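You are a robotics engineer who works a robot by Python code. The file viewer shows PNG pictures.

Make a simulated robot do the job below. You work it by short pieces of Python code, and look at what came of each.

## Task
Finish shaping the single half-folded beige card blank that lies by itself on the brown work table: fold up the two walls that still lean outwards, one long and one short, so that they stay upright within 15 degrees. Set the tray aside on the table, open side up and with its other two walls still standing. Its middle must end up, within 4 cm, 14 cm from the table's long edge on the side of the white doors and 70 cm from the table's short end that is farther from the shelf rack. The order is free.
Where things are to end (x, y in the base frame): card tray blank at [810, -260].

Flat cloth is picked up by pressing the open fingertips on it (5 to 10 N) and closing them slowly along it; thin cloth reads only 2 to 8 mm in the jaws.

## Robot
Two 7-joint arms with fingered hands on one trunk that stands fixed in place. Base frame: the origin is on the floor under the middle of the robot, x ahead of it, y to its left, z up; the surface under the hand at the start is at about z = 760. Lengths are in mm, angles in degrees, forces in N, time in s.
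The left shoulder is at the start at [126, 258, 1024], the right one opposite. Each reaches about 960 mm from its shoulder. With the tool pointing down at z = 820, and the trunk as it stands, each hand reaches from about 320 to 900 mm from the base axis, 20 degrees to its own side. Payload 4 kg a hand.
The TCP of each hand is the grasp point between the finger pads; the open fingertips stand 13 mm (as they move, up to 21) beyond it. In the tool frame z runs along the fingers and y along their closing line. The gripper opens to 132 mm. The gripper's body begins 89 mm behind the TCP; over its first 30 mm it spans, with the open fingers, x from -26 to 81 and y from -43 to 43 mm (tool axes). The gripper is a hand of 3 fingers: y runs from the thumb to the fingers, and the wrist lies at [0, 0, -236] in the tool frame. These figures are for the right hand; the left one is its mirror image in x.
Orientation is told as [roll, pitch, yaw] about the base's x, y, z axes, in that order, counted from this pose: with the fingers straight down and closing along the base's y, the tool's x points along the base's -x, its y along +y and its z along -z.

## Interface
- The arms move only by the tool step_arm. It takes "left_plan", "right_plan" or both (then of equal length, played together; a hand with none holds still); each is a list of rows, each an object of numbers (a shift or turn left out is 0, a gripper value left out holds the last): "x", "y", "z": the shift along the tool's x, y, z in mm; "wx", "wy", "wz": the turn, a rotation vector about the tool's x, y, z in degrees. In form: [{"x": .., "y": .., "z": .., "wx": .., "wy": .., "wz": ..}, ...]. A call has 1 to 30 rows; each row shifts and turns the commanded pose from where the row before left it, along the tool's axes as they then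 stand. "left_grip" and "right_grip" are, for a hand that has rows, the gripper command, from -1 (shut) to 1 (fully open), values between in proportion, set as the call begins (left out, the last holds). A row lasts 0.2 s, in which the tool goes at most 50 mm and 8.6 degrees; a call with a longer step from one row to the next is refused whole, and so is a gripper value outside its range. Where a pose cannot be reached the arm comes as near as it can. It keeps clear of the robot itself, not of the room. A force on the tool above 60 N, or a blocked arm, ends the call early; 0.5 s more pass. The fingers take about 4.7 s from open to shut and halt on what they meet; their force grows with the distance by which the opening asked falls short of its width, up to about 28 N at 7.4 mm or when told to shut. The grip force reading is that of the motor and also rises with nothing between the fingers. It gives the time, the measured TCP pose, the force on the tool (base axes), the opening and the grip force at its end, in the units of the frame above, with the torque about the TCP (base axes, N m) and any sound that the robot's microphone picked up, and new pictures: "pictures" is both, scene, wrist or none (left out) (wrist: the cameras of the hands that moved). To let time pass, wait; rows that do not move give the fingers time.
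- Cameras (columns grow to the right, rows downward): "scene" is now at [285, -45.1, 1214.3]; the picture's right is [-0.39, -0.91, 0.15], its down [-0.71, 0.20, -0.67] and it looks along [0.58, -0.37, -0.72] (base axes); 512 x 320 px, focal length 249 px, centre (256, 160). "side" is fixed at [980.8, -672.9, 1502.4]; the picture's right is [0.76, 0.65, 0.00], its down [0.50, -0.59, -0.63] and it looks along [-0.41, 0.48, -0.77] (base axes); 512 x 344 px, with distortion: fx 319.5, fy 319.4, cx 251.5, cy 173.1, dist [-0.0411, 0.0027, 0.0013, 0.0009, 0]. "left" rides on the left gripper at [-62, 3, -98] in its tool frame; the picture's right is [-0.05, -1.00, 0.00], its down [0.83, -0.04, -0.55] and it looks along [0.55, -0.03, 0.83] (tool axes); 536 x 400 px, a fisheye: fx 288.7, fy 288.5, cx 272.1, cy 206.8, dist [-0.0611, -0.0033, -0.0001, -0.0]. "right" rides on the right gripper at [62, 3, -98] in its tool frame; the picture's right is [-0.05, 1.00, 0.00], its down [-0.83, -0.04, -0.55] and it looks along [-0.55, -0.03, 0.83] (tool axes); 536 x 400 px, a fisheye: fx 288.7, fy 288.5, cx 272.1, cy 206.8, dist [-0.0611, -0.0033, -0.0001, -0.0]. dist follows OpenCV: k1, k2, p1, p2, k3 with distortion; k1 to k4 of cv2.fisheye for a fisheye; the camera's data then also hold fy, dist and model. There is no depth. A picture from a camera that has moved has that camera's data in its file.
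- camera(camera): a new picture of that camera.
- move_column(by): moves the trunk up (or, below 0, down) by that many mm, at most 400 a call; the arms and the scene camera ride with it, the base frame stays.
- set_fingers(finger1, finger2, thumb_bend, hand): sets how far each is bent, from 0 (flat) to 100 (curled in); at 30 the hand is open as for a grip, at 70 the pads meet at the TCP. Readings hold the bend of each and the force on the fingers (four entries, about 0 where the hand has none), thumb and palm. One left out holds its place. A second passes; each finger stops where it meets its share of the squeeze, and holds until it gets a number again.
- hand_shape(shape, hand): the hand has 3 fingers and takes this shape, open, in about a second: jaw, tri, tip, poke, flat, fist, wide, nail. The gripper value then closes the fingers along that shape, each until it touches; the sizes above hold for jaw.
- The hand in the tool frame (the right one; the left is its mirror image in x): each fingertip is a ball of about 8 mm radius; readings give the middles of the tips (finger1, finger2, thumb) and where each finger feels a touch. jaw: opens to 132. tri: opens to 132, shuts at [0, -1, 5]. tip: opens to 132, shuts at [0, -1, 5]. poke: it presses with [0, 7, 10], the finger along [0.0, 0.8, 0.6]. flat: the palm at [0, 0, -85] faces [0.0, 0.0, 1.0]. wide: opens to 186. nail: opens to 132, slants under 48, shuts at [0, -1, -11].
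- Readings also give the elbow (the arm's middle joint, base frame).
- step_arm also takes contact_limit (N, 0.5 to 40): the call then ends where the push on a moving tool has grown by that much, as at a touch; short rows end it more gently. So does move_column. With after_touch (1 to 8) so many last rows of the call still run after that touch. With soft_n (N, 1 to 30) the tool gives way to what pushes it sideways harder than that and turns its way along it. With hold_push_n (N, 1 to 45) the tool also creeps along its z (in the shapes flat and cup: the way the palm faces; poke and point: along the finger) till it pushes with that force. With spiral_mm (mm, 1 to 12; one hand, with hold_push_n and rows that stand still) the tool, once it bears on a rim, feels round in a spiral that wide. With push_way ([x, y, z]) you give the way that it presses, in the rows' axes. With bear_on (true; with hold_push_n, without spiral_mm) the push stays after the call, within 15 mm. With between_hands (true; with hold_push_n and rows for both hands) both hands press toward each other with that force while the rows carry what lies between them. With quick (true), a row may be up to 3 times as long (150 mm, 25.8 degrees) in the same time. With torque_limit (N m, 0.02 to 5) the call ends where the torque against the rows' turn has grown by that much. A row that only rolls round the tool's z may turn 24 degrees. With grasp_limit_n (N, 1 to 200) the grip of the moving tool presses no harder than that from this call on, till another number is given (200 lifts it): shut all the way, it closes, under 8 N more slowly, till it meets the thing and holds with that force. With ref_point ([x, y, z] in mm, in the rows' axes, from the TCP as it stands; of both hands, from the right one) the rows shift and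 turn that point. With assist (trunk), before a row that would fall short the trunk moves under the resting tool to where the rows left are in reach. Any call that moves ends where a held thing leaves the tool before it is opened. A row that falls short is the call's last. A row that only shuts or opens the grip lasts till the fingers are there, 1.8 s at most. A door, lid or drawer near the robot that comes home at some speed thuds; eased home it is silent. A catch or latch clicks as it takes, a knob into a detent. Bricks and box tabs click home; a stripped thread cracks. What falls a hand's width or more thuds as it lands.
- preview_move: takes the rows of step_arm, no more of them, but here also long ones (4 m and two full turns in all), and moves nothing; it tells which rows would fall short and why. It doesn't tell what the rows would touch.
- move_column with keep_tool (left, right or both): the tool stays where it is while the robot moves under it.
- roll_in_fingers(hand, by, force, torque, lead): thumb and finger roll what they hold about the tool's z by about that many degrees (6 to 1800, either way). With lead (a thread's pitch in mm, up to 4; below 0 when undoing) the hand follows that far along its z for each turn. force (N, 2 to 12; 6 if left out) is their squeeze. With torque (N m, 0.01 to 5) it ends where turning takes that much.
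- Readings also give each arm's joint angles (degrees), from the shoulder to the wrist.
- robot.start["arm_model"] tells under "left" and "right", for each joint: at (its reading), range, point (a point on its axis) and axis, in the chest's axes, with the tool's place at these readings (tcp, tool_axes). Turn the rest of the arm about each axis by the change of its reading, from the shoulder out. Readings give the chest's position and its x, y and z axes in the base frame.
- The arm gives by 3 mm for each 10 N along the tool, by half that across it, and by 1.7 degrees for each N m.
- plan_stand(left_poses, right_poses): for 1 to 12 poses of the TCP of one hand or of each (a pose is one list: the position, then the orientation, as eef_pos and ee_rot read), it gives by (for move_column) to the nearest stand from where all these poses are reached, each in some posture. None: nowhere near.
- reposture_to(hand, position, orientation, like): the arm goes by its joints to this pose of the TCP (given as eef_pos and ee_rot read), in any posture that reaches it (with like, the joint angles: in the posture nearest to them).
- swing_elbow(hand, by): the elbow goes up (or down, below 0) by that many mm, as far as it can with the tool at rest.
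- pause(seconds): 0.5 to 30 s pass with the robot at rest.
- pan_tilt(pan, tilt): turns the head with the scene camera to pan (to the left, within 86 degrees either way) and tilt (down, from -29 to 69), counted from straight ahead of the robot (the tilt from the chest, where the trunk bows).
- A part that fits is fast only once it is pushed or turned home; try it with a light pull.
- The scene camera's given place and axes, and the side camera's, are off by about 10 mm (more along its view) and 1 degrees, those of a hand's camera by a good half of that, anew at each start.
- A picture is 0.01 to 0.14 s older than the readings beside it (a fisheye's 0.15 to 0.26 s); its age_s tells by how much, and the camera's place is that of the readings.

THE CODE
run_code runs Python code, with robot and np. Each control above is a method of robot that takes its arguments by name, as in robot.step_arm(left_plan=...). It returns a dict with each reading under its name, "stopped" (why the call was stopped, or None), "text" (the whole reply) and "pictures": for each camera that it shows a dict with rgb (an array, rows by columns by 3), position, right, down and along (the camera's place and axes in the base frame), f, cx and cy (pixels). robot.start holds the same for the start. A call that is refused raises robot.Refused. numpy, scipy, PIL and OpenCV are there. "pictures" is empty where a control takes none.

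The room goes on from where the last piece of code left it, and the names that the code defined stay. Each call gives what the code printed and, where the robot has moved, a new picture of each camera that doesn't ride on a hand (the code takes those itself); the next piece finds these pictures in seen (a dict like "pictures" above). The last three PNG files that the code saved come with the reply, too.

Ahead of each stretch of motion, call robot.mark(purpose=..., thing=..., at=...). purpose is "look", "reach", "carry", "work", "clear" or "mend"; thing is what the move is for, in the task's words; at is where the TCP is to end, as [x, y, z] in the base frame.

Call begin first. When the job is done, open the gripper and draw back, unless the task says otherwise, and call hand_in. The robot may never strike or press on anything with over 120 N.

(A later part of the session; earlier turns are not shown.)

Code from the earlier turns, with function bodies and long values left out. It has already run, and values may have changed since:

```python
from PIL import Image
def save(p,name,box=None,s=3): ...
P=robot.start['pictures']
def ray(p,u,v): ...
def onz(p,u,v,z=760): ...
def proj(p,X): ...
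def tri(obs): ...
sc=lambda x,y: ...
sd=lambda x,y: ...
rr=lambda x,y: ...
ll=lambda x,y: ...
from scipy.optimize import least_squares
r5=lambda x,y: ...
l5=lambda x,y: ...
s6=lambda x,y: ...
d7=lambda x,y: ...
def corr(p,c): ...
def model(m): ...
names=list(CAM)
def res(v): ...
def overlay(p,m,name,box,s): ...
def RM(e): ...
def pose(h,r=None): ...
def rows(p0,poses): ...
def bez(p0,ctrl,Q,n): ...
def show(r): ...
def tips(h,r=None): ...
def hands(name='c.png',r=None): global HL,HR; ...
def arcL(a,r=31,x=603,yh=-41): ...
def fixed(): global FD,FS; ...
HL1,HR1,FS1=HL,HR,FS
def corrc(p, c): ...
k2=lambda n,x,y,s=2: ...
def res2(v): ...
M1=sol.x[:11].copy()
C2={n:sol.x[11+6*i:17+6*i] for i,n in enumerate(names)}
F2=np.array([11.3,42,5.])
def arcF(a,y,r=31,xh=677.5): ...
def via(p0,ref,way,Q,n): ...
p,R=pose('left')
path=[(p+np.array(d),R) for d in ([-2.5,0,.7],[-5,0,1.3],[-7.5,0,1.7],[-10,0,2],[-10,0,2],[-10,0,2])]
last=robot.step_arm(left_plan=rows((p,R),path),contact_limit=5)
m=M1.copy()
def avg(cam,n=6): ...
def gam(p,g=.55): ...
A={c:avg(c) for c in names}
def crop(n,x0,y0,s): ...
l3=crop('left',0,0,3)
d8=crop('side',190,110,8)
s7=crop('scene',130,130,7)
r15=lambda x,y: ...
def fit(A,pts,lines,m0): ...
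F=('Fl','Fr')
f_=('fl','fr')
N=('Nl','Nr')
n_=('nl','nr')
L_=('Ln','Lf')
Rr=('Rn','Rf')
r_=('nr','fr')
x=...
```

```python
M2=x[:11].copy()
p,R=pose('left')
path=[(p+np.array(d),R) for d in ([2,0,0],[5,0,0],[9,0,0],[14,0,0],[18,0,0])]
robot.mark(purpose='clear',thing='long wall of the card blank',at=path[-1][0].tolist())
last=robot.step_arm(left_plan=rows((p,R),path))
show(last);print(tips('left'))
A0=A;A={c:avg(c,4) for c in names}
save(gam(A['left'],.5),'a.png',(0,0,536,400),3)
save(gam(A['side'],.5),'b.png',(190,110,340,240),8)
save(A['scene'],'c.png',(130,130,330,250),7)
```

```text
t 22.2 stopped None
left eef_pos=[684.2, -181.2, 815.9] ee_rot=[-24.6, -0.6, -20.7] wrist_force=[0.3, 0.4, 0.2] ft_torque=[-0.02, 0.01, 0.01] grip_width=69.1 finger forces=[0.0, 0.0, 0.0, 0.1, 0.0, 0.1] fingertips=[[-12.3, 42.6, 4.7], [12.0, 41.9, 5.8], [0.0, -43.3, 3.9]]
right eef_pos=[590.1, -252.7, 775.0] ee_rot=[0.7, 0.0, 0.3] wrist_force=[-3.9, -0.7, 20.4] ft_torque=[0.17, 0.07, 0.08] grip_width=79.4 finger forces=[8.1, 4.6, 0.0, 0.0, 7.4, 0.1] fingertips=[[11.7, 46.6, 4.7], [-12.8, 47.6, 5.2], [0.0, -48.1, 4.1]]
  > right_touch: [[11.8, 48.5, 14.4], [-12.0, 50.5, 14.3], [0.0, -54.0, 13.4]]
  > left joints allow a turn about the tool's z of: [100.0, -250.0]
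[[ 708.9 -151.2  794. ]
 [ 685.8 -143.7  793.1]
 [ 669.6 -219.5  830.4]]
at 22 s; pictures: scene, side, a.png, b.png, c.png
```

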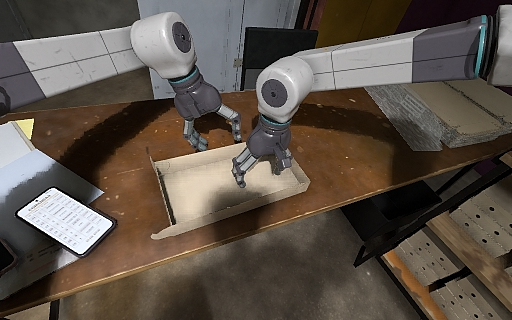

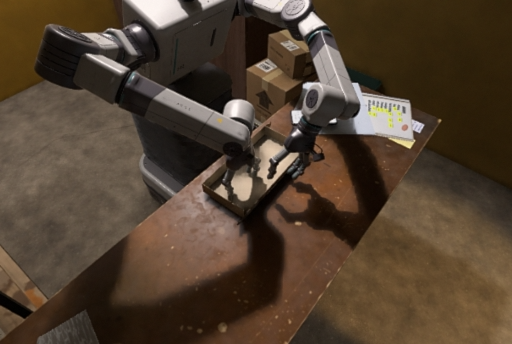

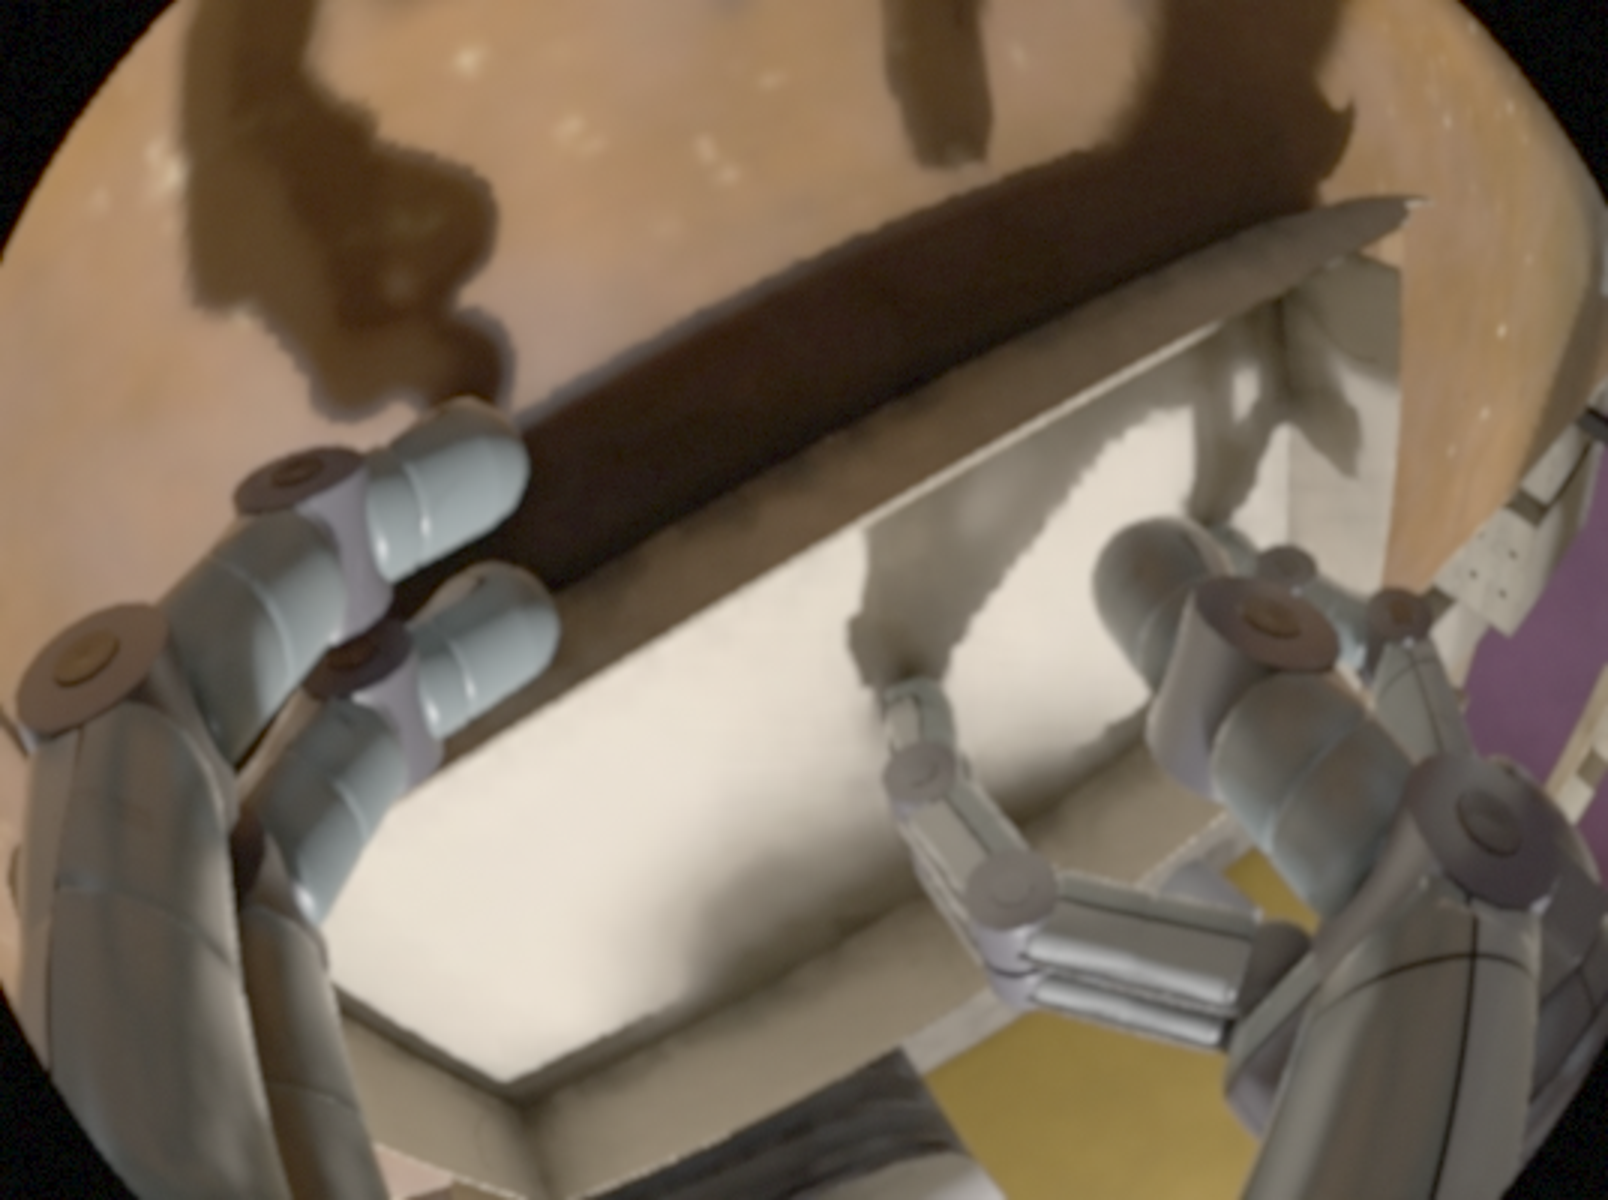

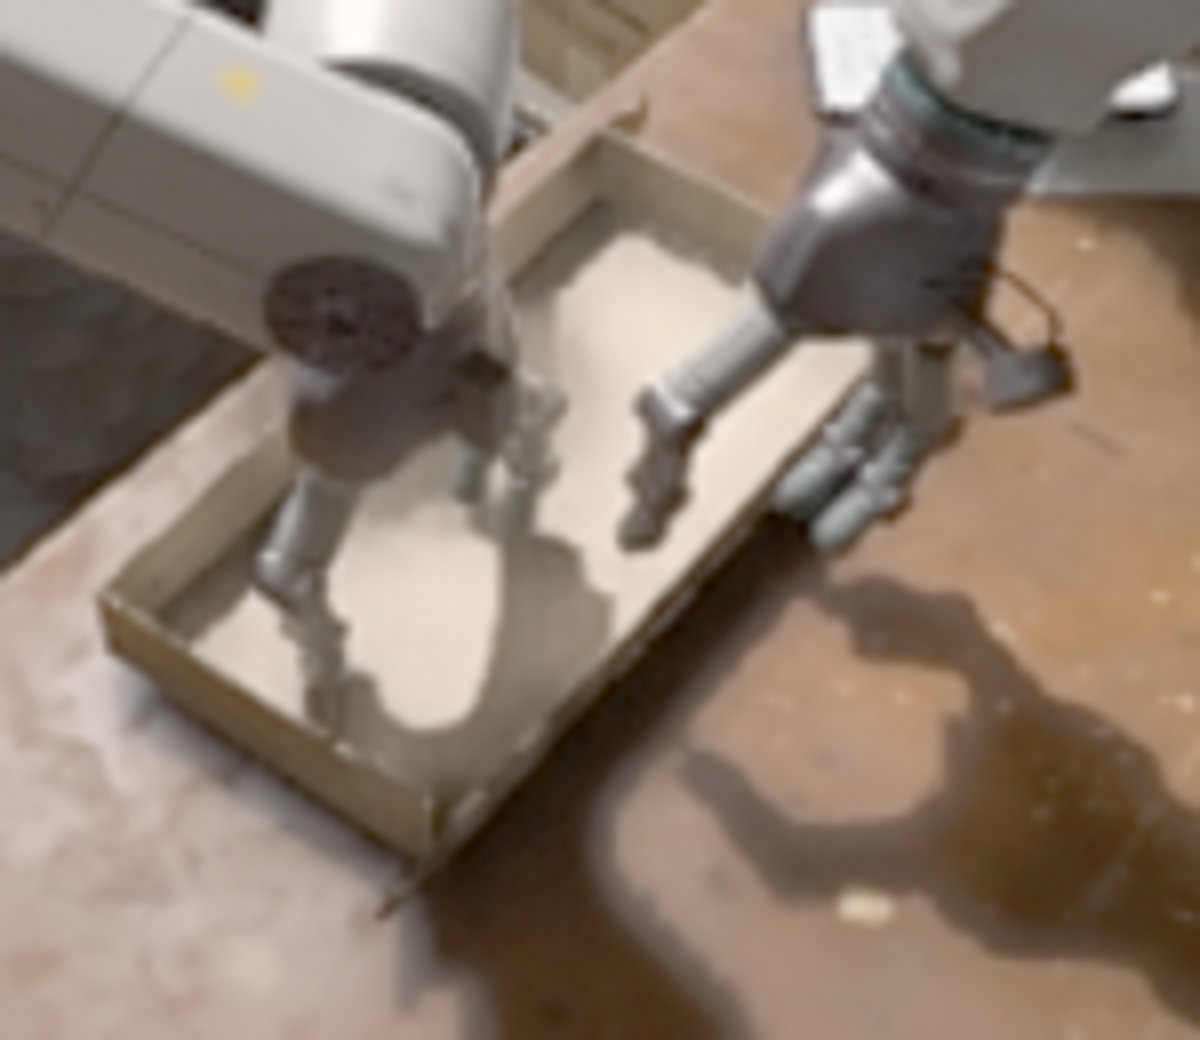

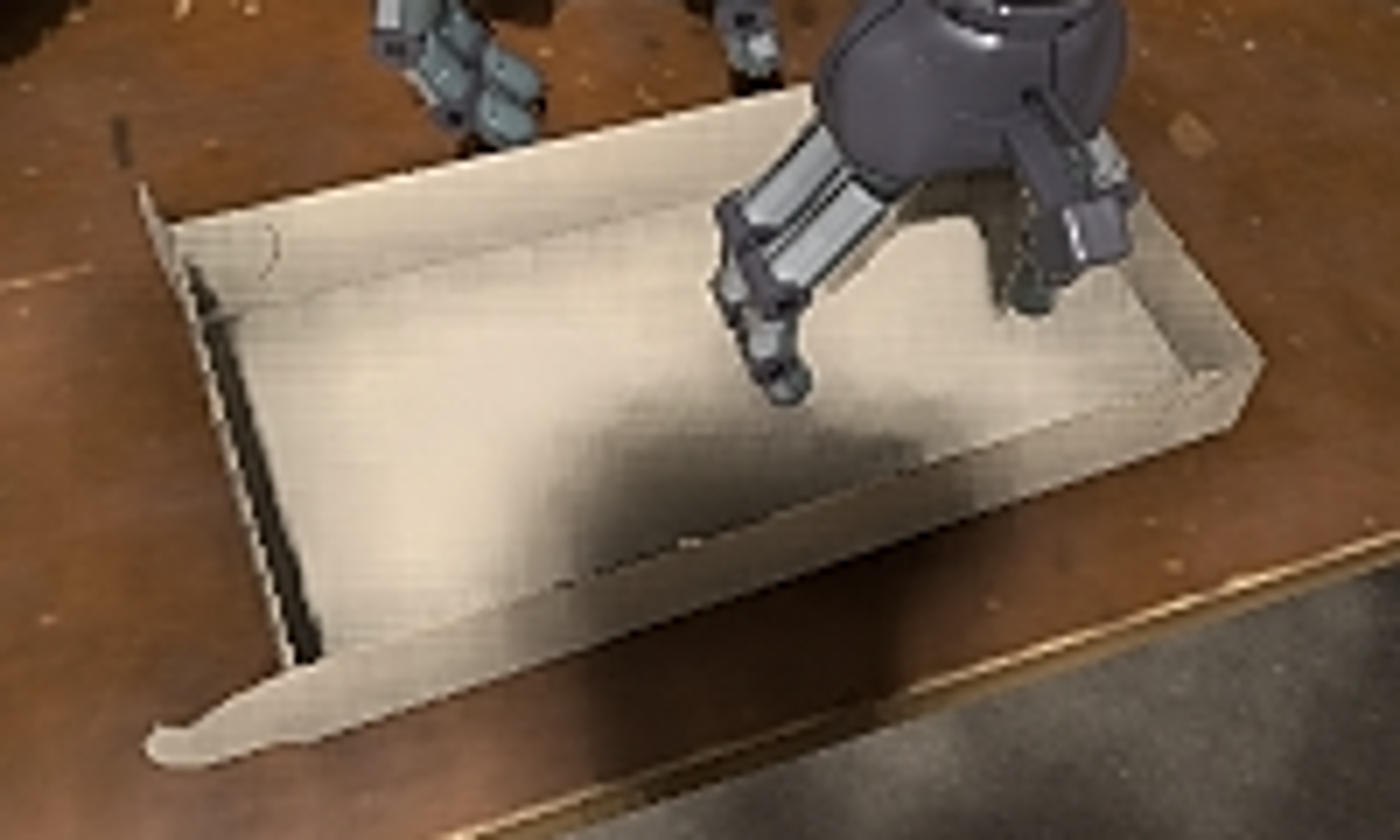

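```python
QG=RM([-28,0,-12])
pa=via(pose('left'),F2,[[689,-165,793],[687,-188,793]],QG,4)
pb=[(np.array([x_,-190,z_])-QG@F2,QG) for x_,z_ in((681,792.5),(676,793),(671,793),(666,793),(662,793),(662,793),(662,793))]
t=robot.preview_move(left_plan=rows(pose('left'),pa+pb+[(pb[-1][0]-[8,0,0],QG)]))['text'];print(t)
if t.startswith('every row'):
    robot.mark(purpose='work',thing='card tray blank: hold its floor down',at=last['right_eef_pos'])
    last=robot.step_arm(right_plan=[dict(z=0)]*3,hold_push_n=29,bear_on=True)
    show(last)
    robot.mark(purpose='work',thing='long leaning wall of the card blank: fold past upright',at=pb[-1][0].tolist())
    last=robot.step_arm(left_plan=rows(pose('left'),pa+pb),contact_limit=14)
    show(last);print(tips('left'))
    A1=A;A={c:avg(c,4) for c in names}
    save(gam(A['left'],.5),'a.png',(0,0,536,400),3)
    save(gam(A['side'],.5),'b.png',(190,110,340,240),8)
    save(A['scene'],'c.png',(130,130,330,250),7)
```

```text
every row is in reach
left fingertips at the last pose, as now bent (base frame): [[678.0, -194.0, 792.0], [654.0, -189.0, 792.0], [651.0, -265.0, 833.0]]
t 23.1 stopped None
left eef_pos=[683.9, -181.0, 816.4] ee_rot=[-24.6, -0.6, -20.7] wrist_force=[-0.4, 0.4, 0.8] ft_torque=[-0.01, 0.01, -0.01] grip_width=69.3 finger forces=[0.0, 0.0, 0.1, 0.1, 0.0, 0.0] fingertips=[[-12.3, 42.6, 4.7], [12.0, 41.9, 5.8], [0.0, -43.3, 3.9]]
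right eef_pos=[590.2, -252.6, 774.6] ee_rot=[0.6, 0.0, 0.3] wrist_force=[-6.6, -0.4, 31.2] ft_torque=[0.2, 0.14, 0.15] grip_width=77.9 finger forces=[11.4, 6.9, 0.0, 0.1, 12.5, 0.0] fingertips=[[11.7, 46.6, 4.7], [-12.8, 47.6, 5.2], [0.0, -48.3, 4.0]]
  > left_mean force: [0.01, -0.04, -0.09]
  > right_mean force: [-6.01, -0.55, 26.75]
  > right_touch: [[12.3, 48.3, 13.9], [-11.5, 49.4, 14.4], [0.2, -54.1, 12.3]]
  > right joints allow a turn about the tool's z of: [50.0, -300.0]
t 26.7 stopped stopped in row 10 (left hand): the force on the tool changed by as much as was asked; the commanded pose now lies on the row's line, as far along as the tool got
left eef_pos=[677.0, -224.1, 817.6] ee_rot=[-28.0, -1.2, -12.6] wrist_force=[2.3, -1.2, 0.2] ft_torque=[-0.06, -0.07, -0.09] grip_width=69.8 finger forces=[0.1, 2.6, 0.1, 0.0, 0.1, 0.0] fingertips=[[-12.3, 42.6, 4.7], [12.0, 42.9, 6.6], [0.0, -43.3, 3.9]]
right eef_pos=[589.8, -252.3, 774.9] ee_rot=[0.5, 0.0, 0.4] wrist_force=[-5.3, 0.4, 28.1] ft_torque=[0.15, 0.12, 0.22] grip_width=81.2 finger forces=[10.0, 5.6, 0.0, 0.0, 12.1, 0.1] fingertips=[[12.2, 50.2, 5.2], [-12.8, 47.6, 5.2], [0.0, -48.3, 4.0]]
  > left_touch: [-, [17.6, 41.2, 5.6], -]
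  > right_touch: [[12.2, 52.4, 13.0], [-10.4, 50.4, 13.8], [0.0, -54.0, 13.1]]
  > left joints allow a turn about the tool's z of: [110.0, -250.0]
  > heard: thud
  > stopped in row 10 (left hand): the force on the tool changed by as much as was asked; the commanded pose now lies on the row's line, as far along as the tool got
[[ 697.2 -192.3  793.7]
 [ 673.4 -187.7  791.4]
 [ 667.9 -263.1  834.5]]
at 27 s; pictures: scene, side, a.png, b.png, c.png
```

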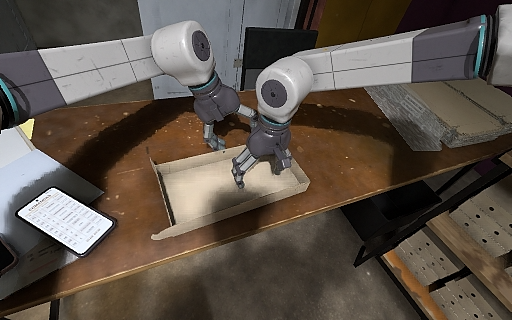

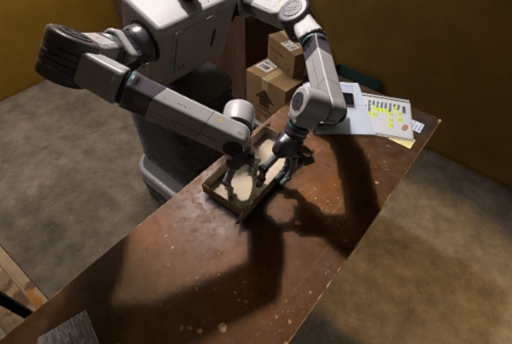

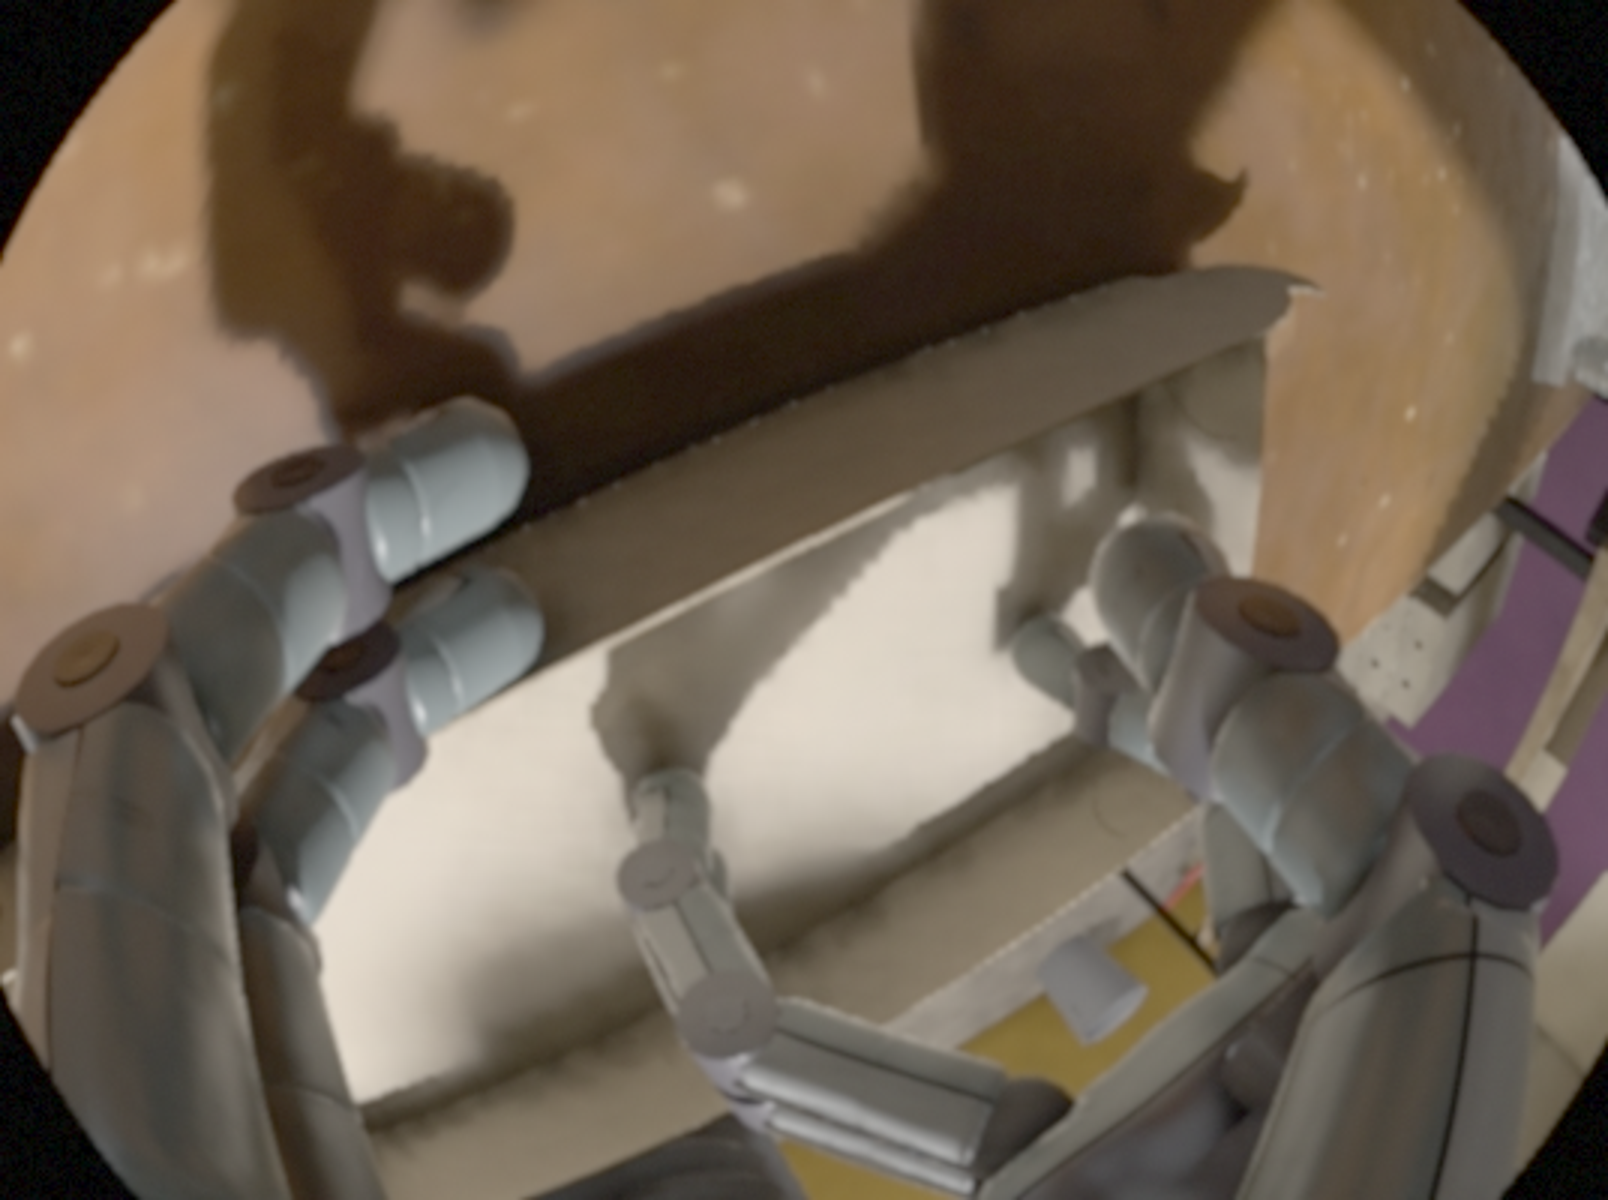

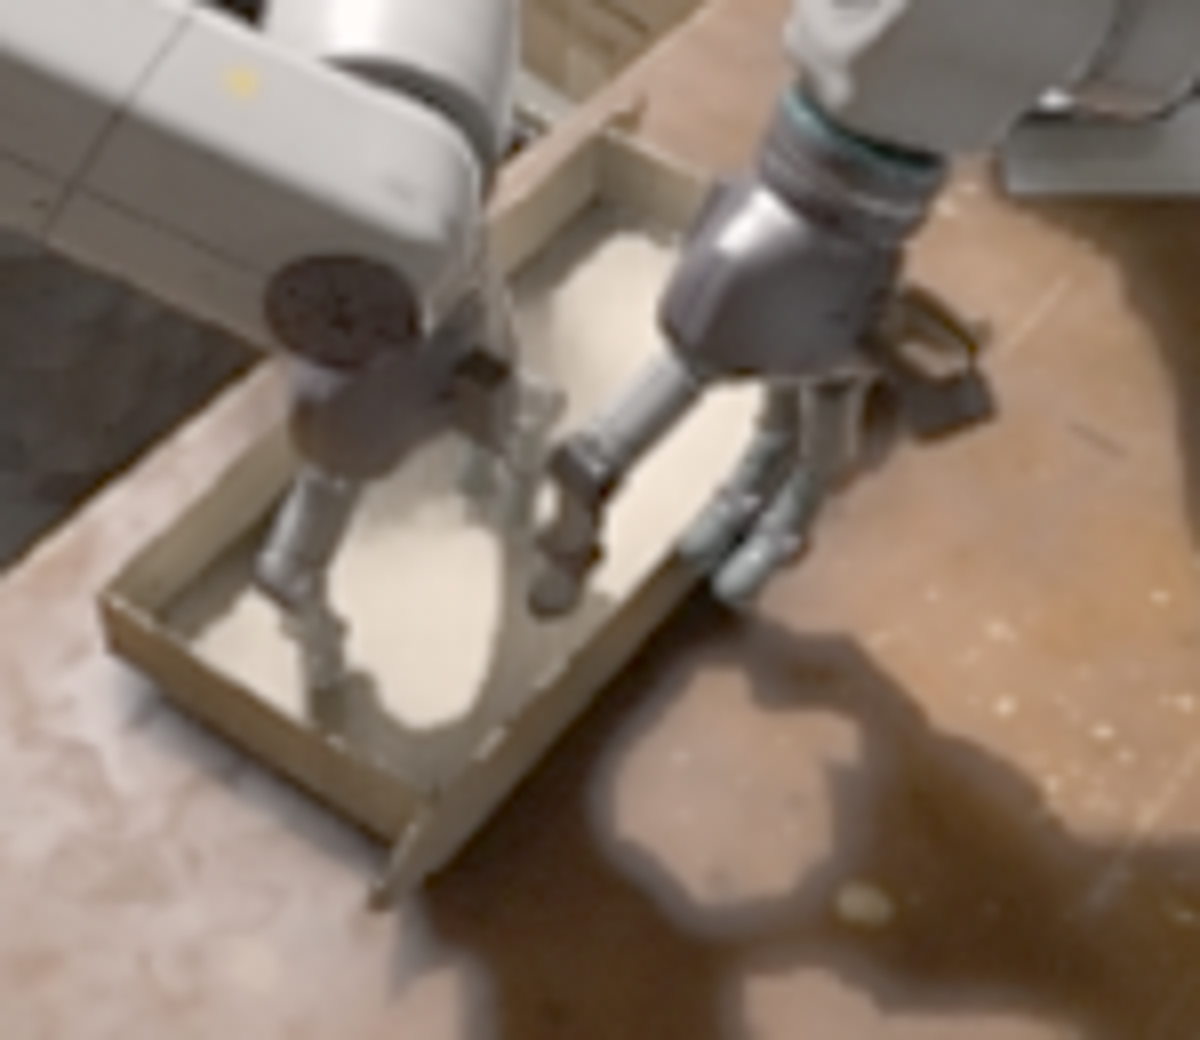

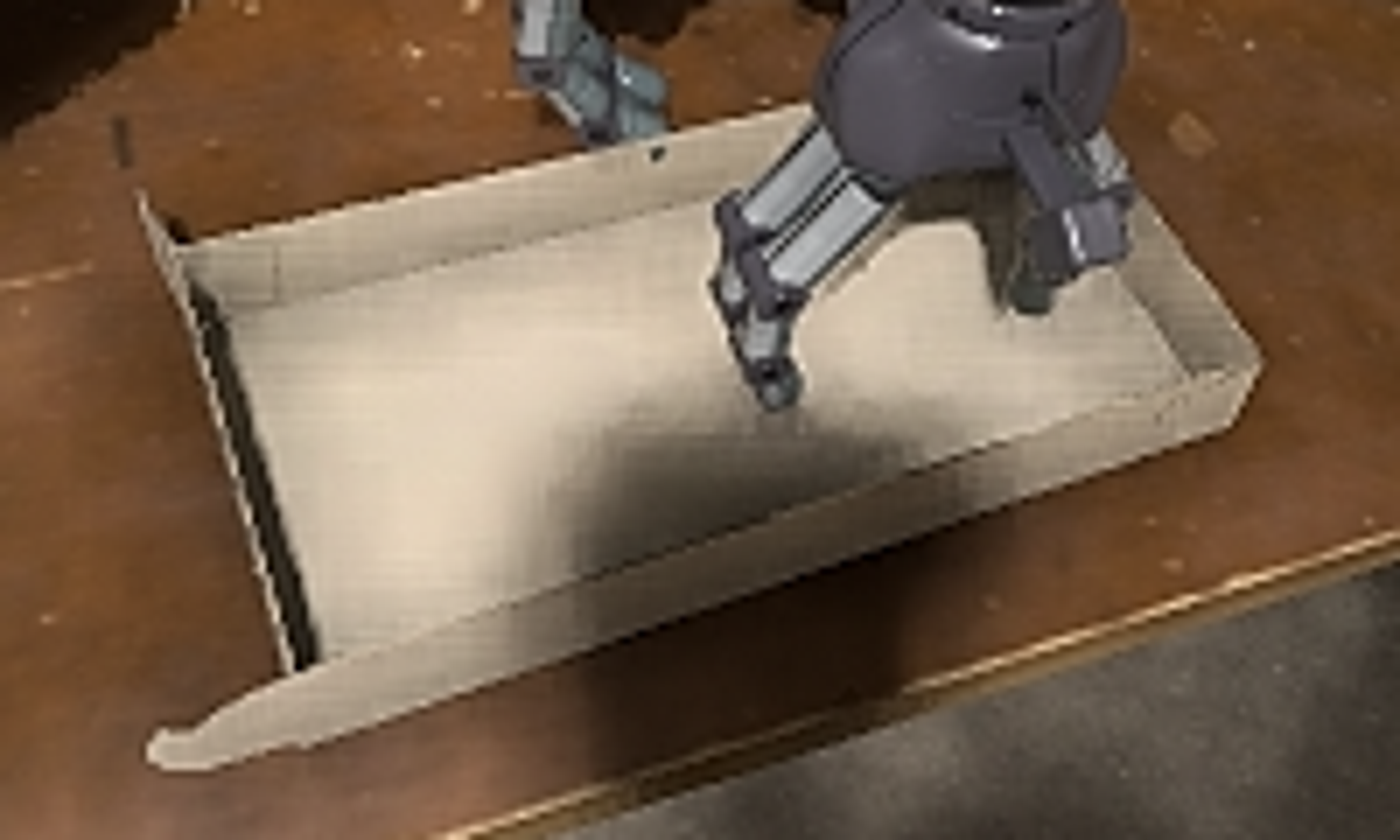

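```python
def tile(items,name,s):
    ims=[np.array(Image.fromarray(np.array(p['rgb']).clip(0,255).astype(np.uint8)).crop(b).resize(((b[2]-b[0])*s,(b[3]-b[1])*s),Image.LANCZOS)) for p,b in items]
    Image.fromarray(np.hstack(ims)).save(name)
b=(486,200,536,330)
tile([(gam(p,.7),b) for p in (HR1,A0['right'],A1['right'],A['right'])],'a.png',8)
b=(140,140,185,245)
tile([(gam(p,.7),b) for p in (P['scene'],FS1,A1['scene'],A['scene'])],'b.png',9)
save(gam(A['left'],.5),'c.png',(360,70,460,160),10)
```

```text
at 27 s; pictures: a.png, b.png, c.png
```

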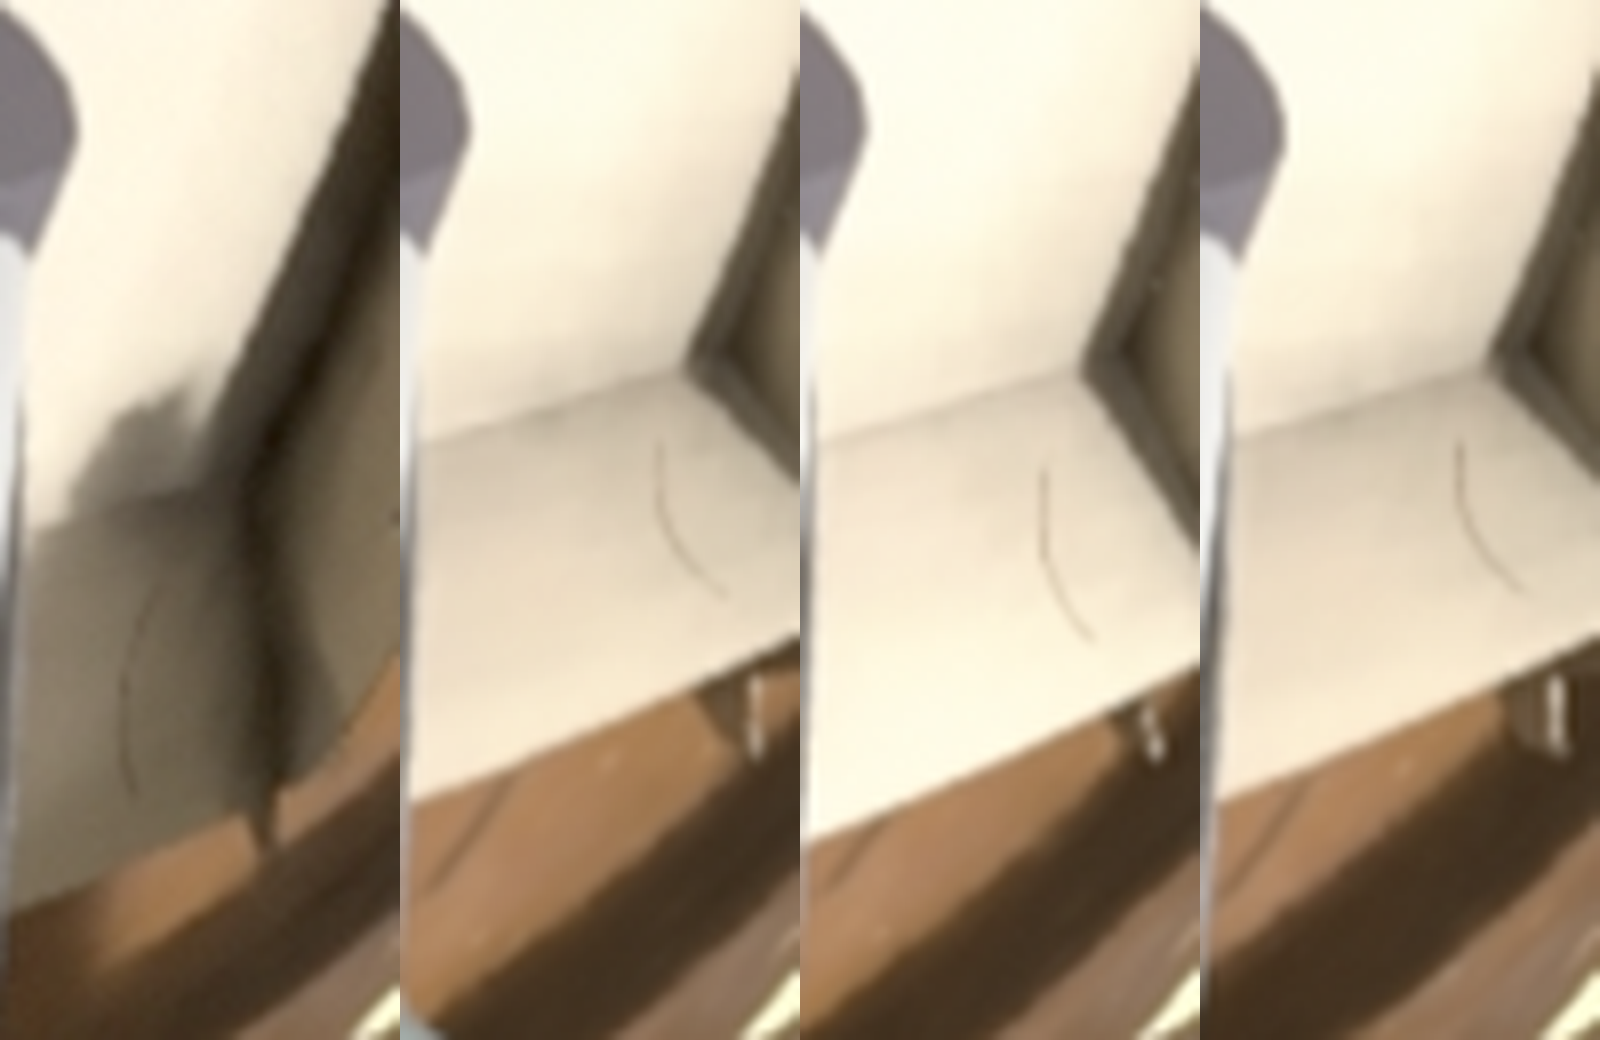

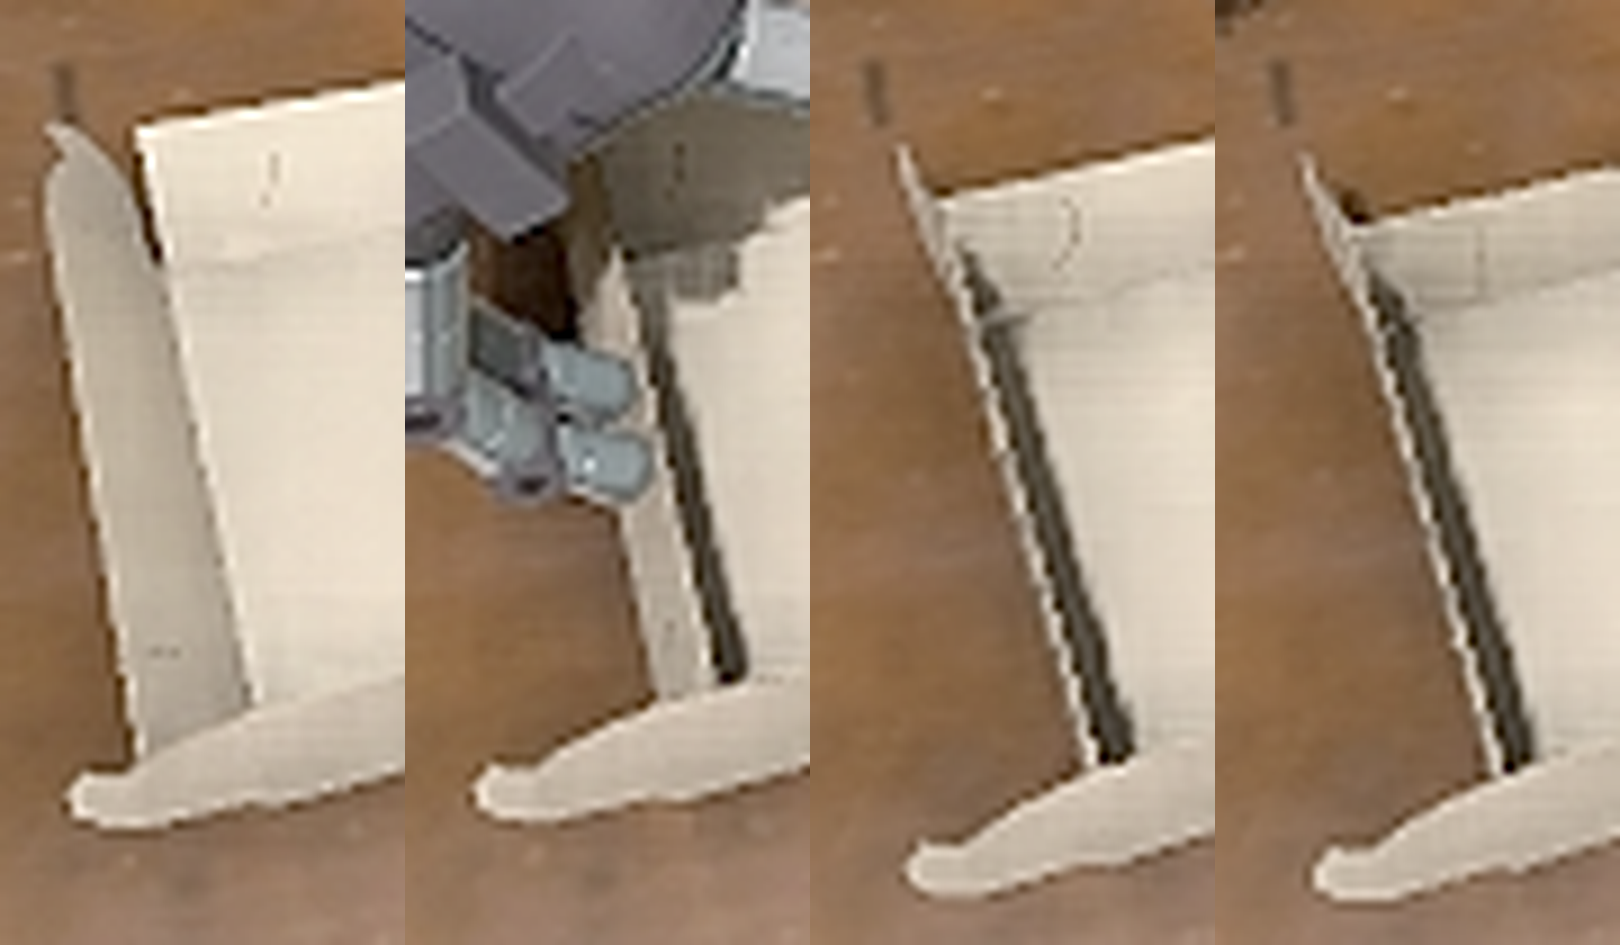

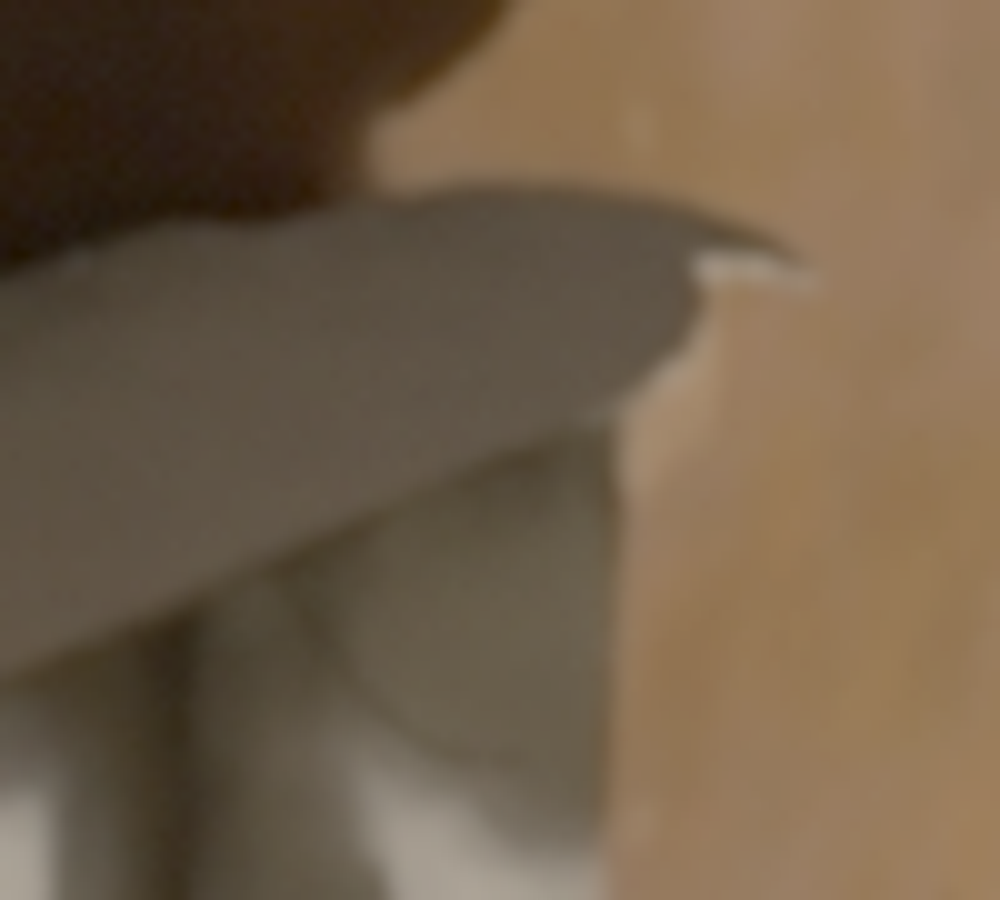

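```python
x=fit(A1,[('Nr',s7(1265,362)),('nr',s7(1233,427)),('Fl',s7(172,225)),('fl',s7(203,323)),('Nr',d8(100,597)),('nr',d8(108,648)),('fr',d8(432,875)),('nl',d8(600,200)),('Ln',d8(600,130)),('nl',l3(525,1112)),('Rf',d8(431,795)),('Rf',l3(1400,268))],
[(F,s7(400,174)),(F,s7(700,107)),(f_,s7(400,275)),(f_,s7(680,204)),(n_,s7(600,648)),(N,s7(600,574)),(F,l3(600,673)),(F,l3(830,541)),(F,l3(1150,363)),(f_,l3(590,566)),(f_,l3(905,394)),(f_,l3(1140,279)),(F,d8(620,637)),(F,d8(760,485)),(Rr,l3(1399,400)),(r_,l3(1288,480)),(Rr,d8(340,747)),(r_,d8(300,785)),(L_,s7(255,530))],M2)
robot.mark(purpose='work',thing='long wall of the card blank: hold the crease',at=last['left_eef_pos'])
for i in range(2):
    last=robot.pause(seconds=2)
    print(last['t'],last['left_finger forces'],last.get('left_mean force'),last['left_wrist_force'],tips('left')[1])
```

```text
cx cy yaw W L H aN aF aL aR z
 [ 596.  -188.6    2.2  153.5  304.3   39.7   -0.8   10.9    1.3   -2.3
  760.1] 
+- [3.8 3.3 0.4 1.2 1.9 0.9 2.8 0.8 2.9 2.2 1. ] maxres 3.3271081447738076
28.7 [0.0, 2.9, 0.1, 0.0, 0.0, 0.1] [2.66, -0.72, -0.18] [2.3, -0.5, 0.1] [ 673.4 -186.5  792.5]
30.7 [0.1, 3.0, 0.1, 0.0, 0.0, 0.1] [3.01, -0.18, -0.11] [3.0, 0.4, -0.8] [ 673.1 -187.6  792.8]
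at 31 s; pictures: scene, side
```

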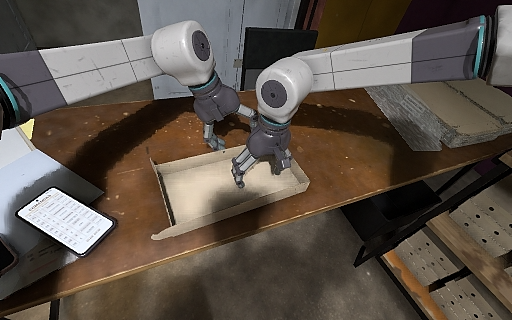

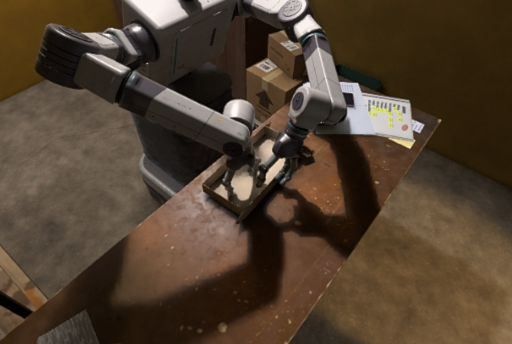

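```python
A2={c:avg(c,4) for c in names}
p,R=pose('left')
path=[(p+np.array(d),R) for d in ([2,0,0],[5,0,0],[9,0,0],[15,0,1],[21,0,3])]
robot.mark(purpose='clear',thing='long wall of the card blank',at=path[-1][0].tolist())
last=robot.step_arm(left_plan=rows((p,R),path))
show(last);print(tips('left'))
A={c:avg(c,4) for c in names}
save(gam(A['left'],.5),'a.png',(0,0,536,400),3)
save(gam(A['side'],.5),'b.png',(190,110,340,240),8)
save(A['scene'],'c.png',(130,130,330,250),7)
```

```text
t 32.7 stopped None
left eef_pos=[694.8, -225.8, 818.1] ee_rot=[-28.2, -0.9, -12.4] wrist_force=[-0.5, -0.1, 0.3] ft_torque=[0.0, 0.02, 0.0] grip_width=69.4 finger forces=[0.0, 0.1, 0.1, 0.0, 0.0, 0.1] fingertips=[[-12.3, 42.6, 4.7], [11.7, 42.3, 6.4], [0.0, -43.3, 3.9]]
right eef_pos=[590.6, -252.6, 774.1] ee_rot=[0.6, -0.2, 0.1] wrist_force=[-6.1, -1.2, 29.0] ft_torque=[0.18, 0.09, 0.04] grip_width=78.7 finger forces=[8.3, 8.7, 0.1, 0.1, 12.6, 0.1] fingertips=[[11.2, 49.1, 5.4], [-12.1, 48.1, 4.8], [-0.2, -48.3, 3.3]]
  > right_touch: [[12.4, 50.9, 14.0], [-11.5, 49.4, 14.4], [0.9, -53.8, 12.3]]
  > left joints allow a turn about the tool's z of: [100.0, -250.0]
[[ 714.8 -194.   794. ]
 [ 691.1 -189.9  792.3]
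 [ 685.9 -264.8  835.1]]
at 33 s; pictures: scene, side, a.png, b.png, c.png
```

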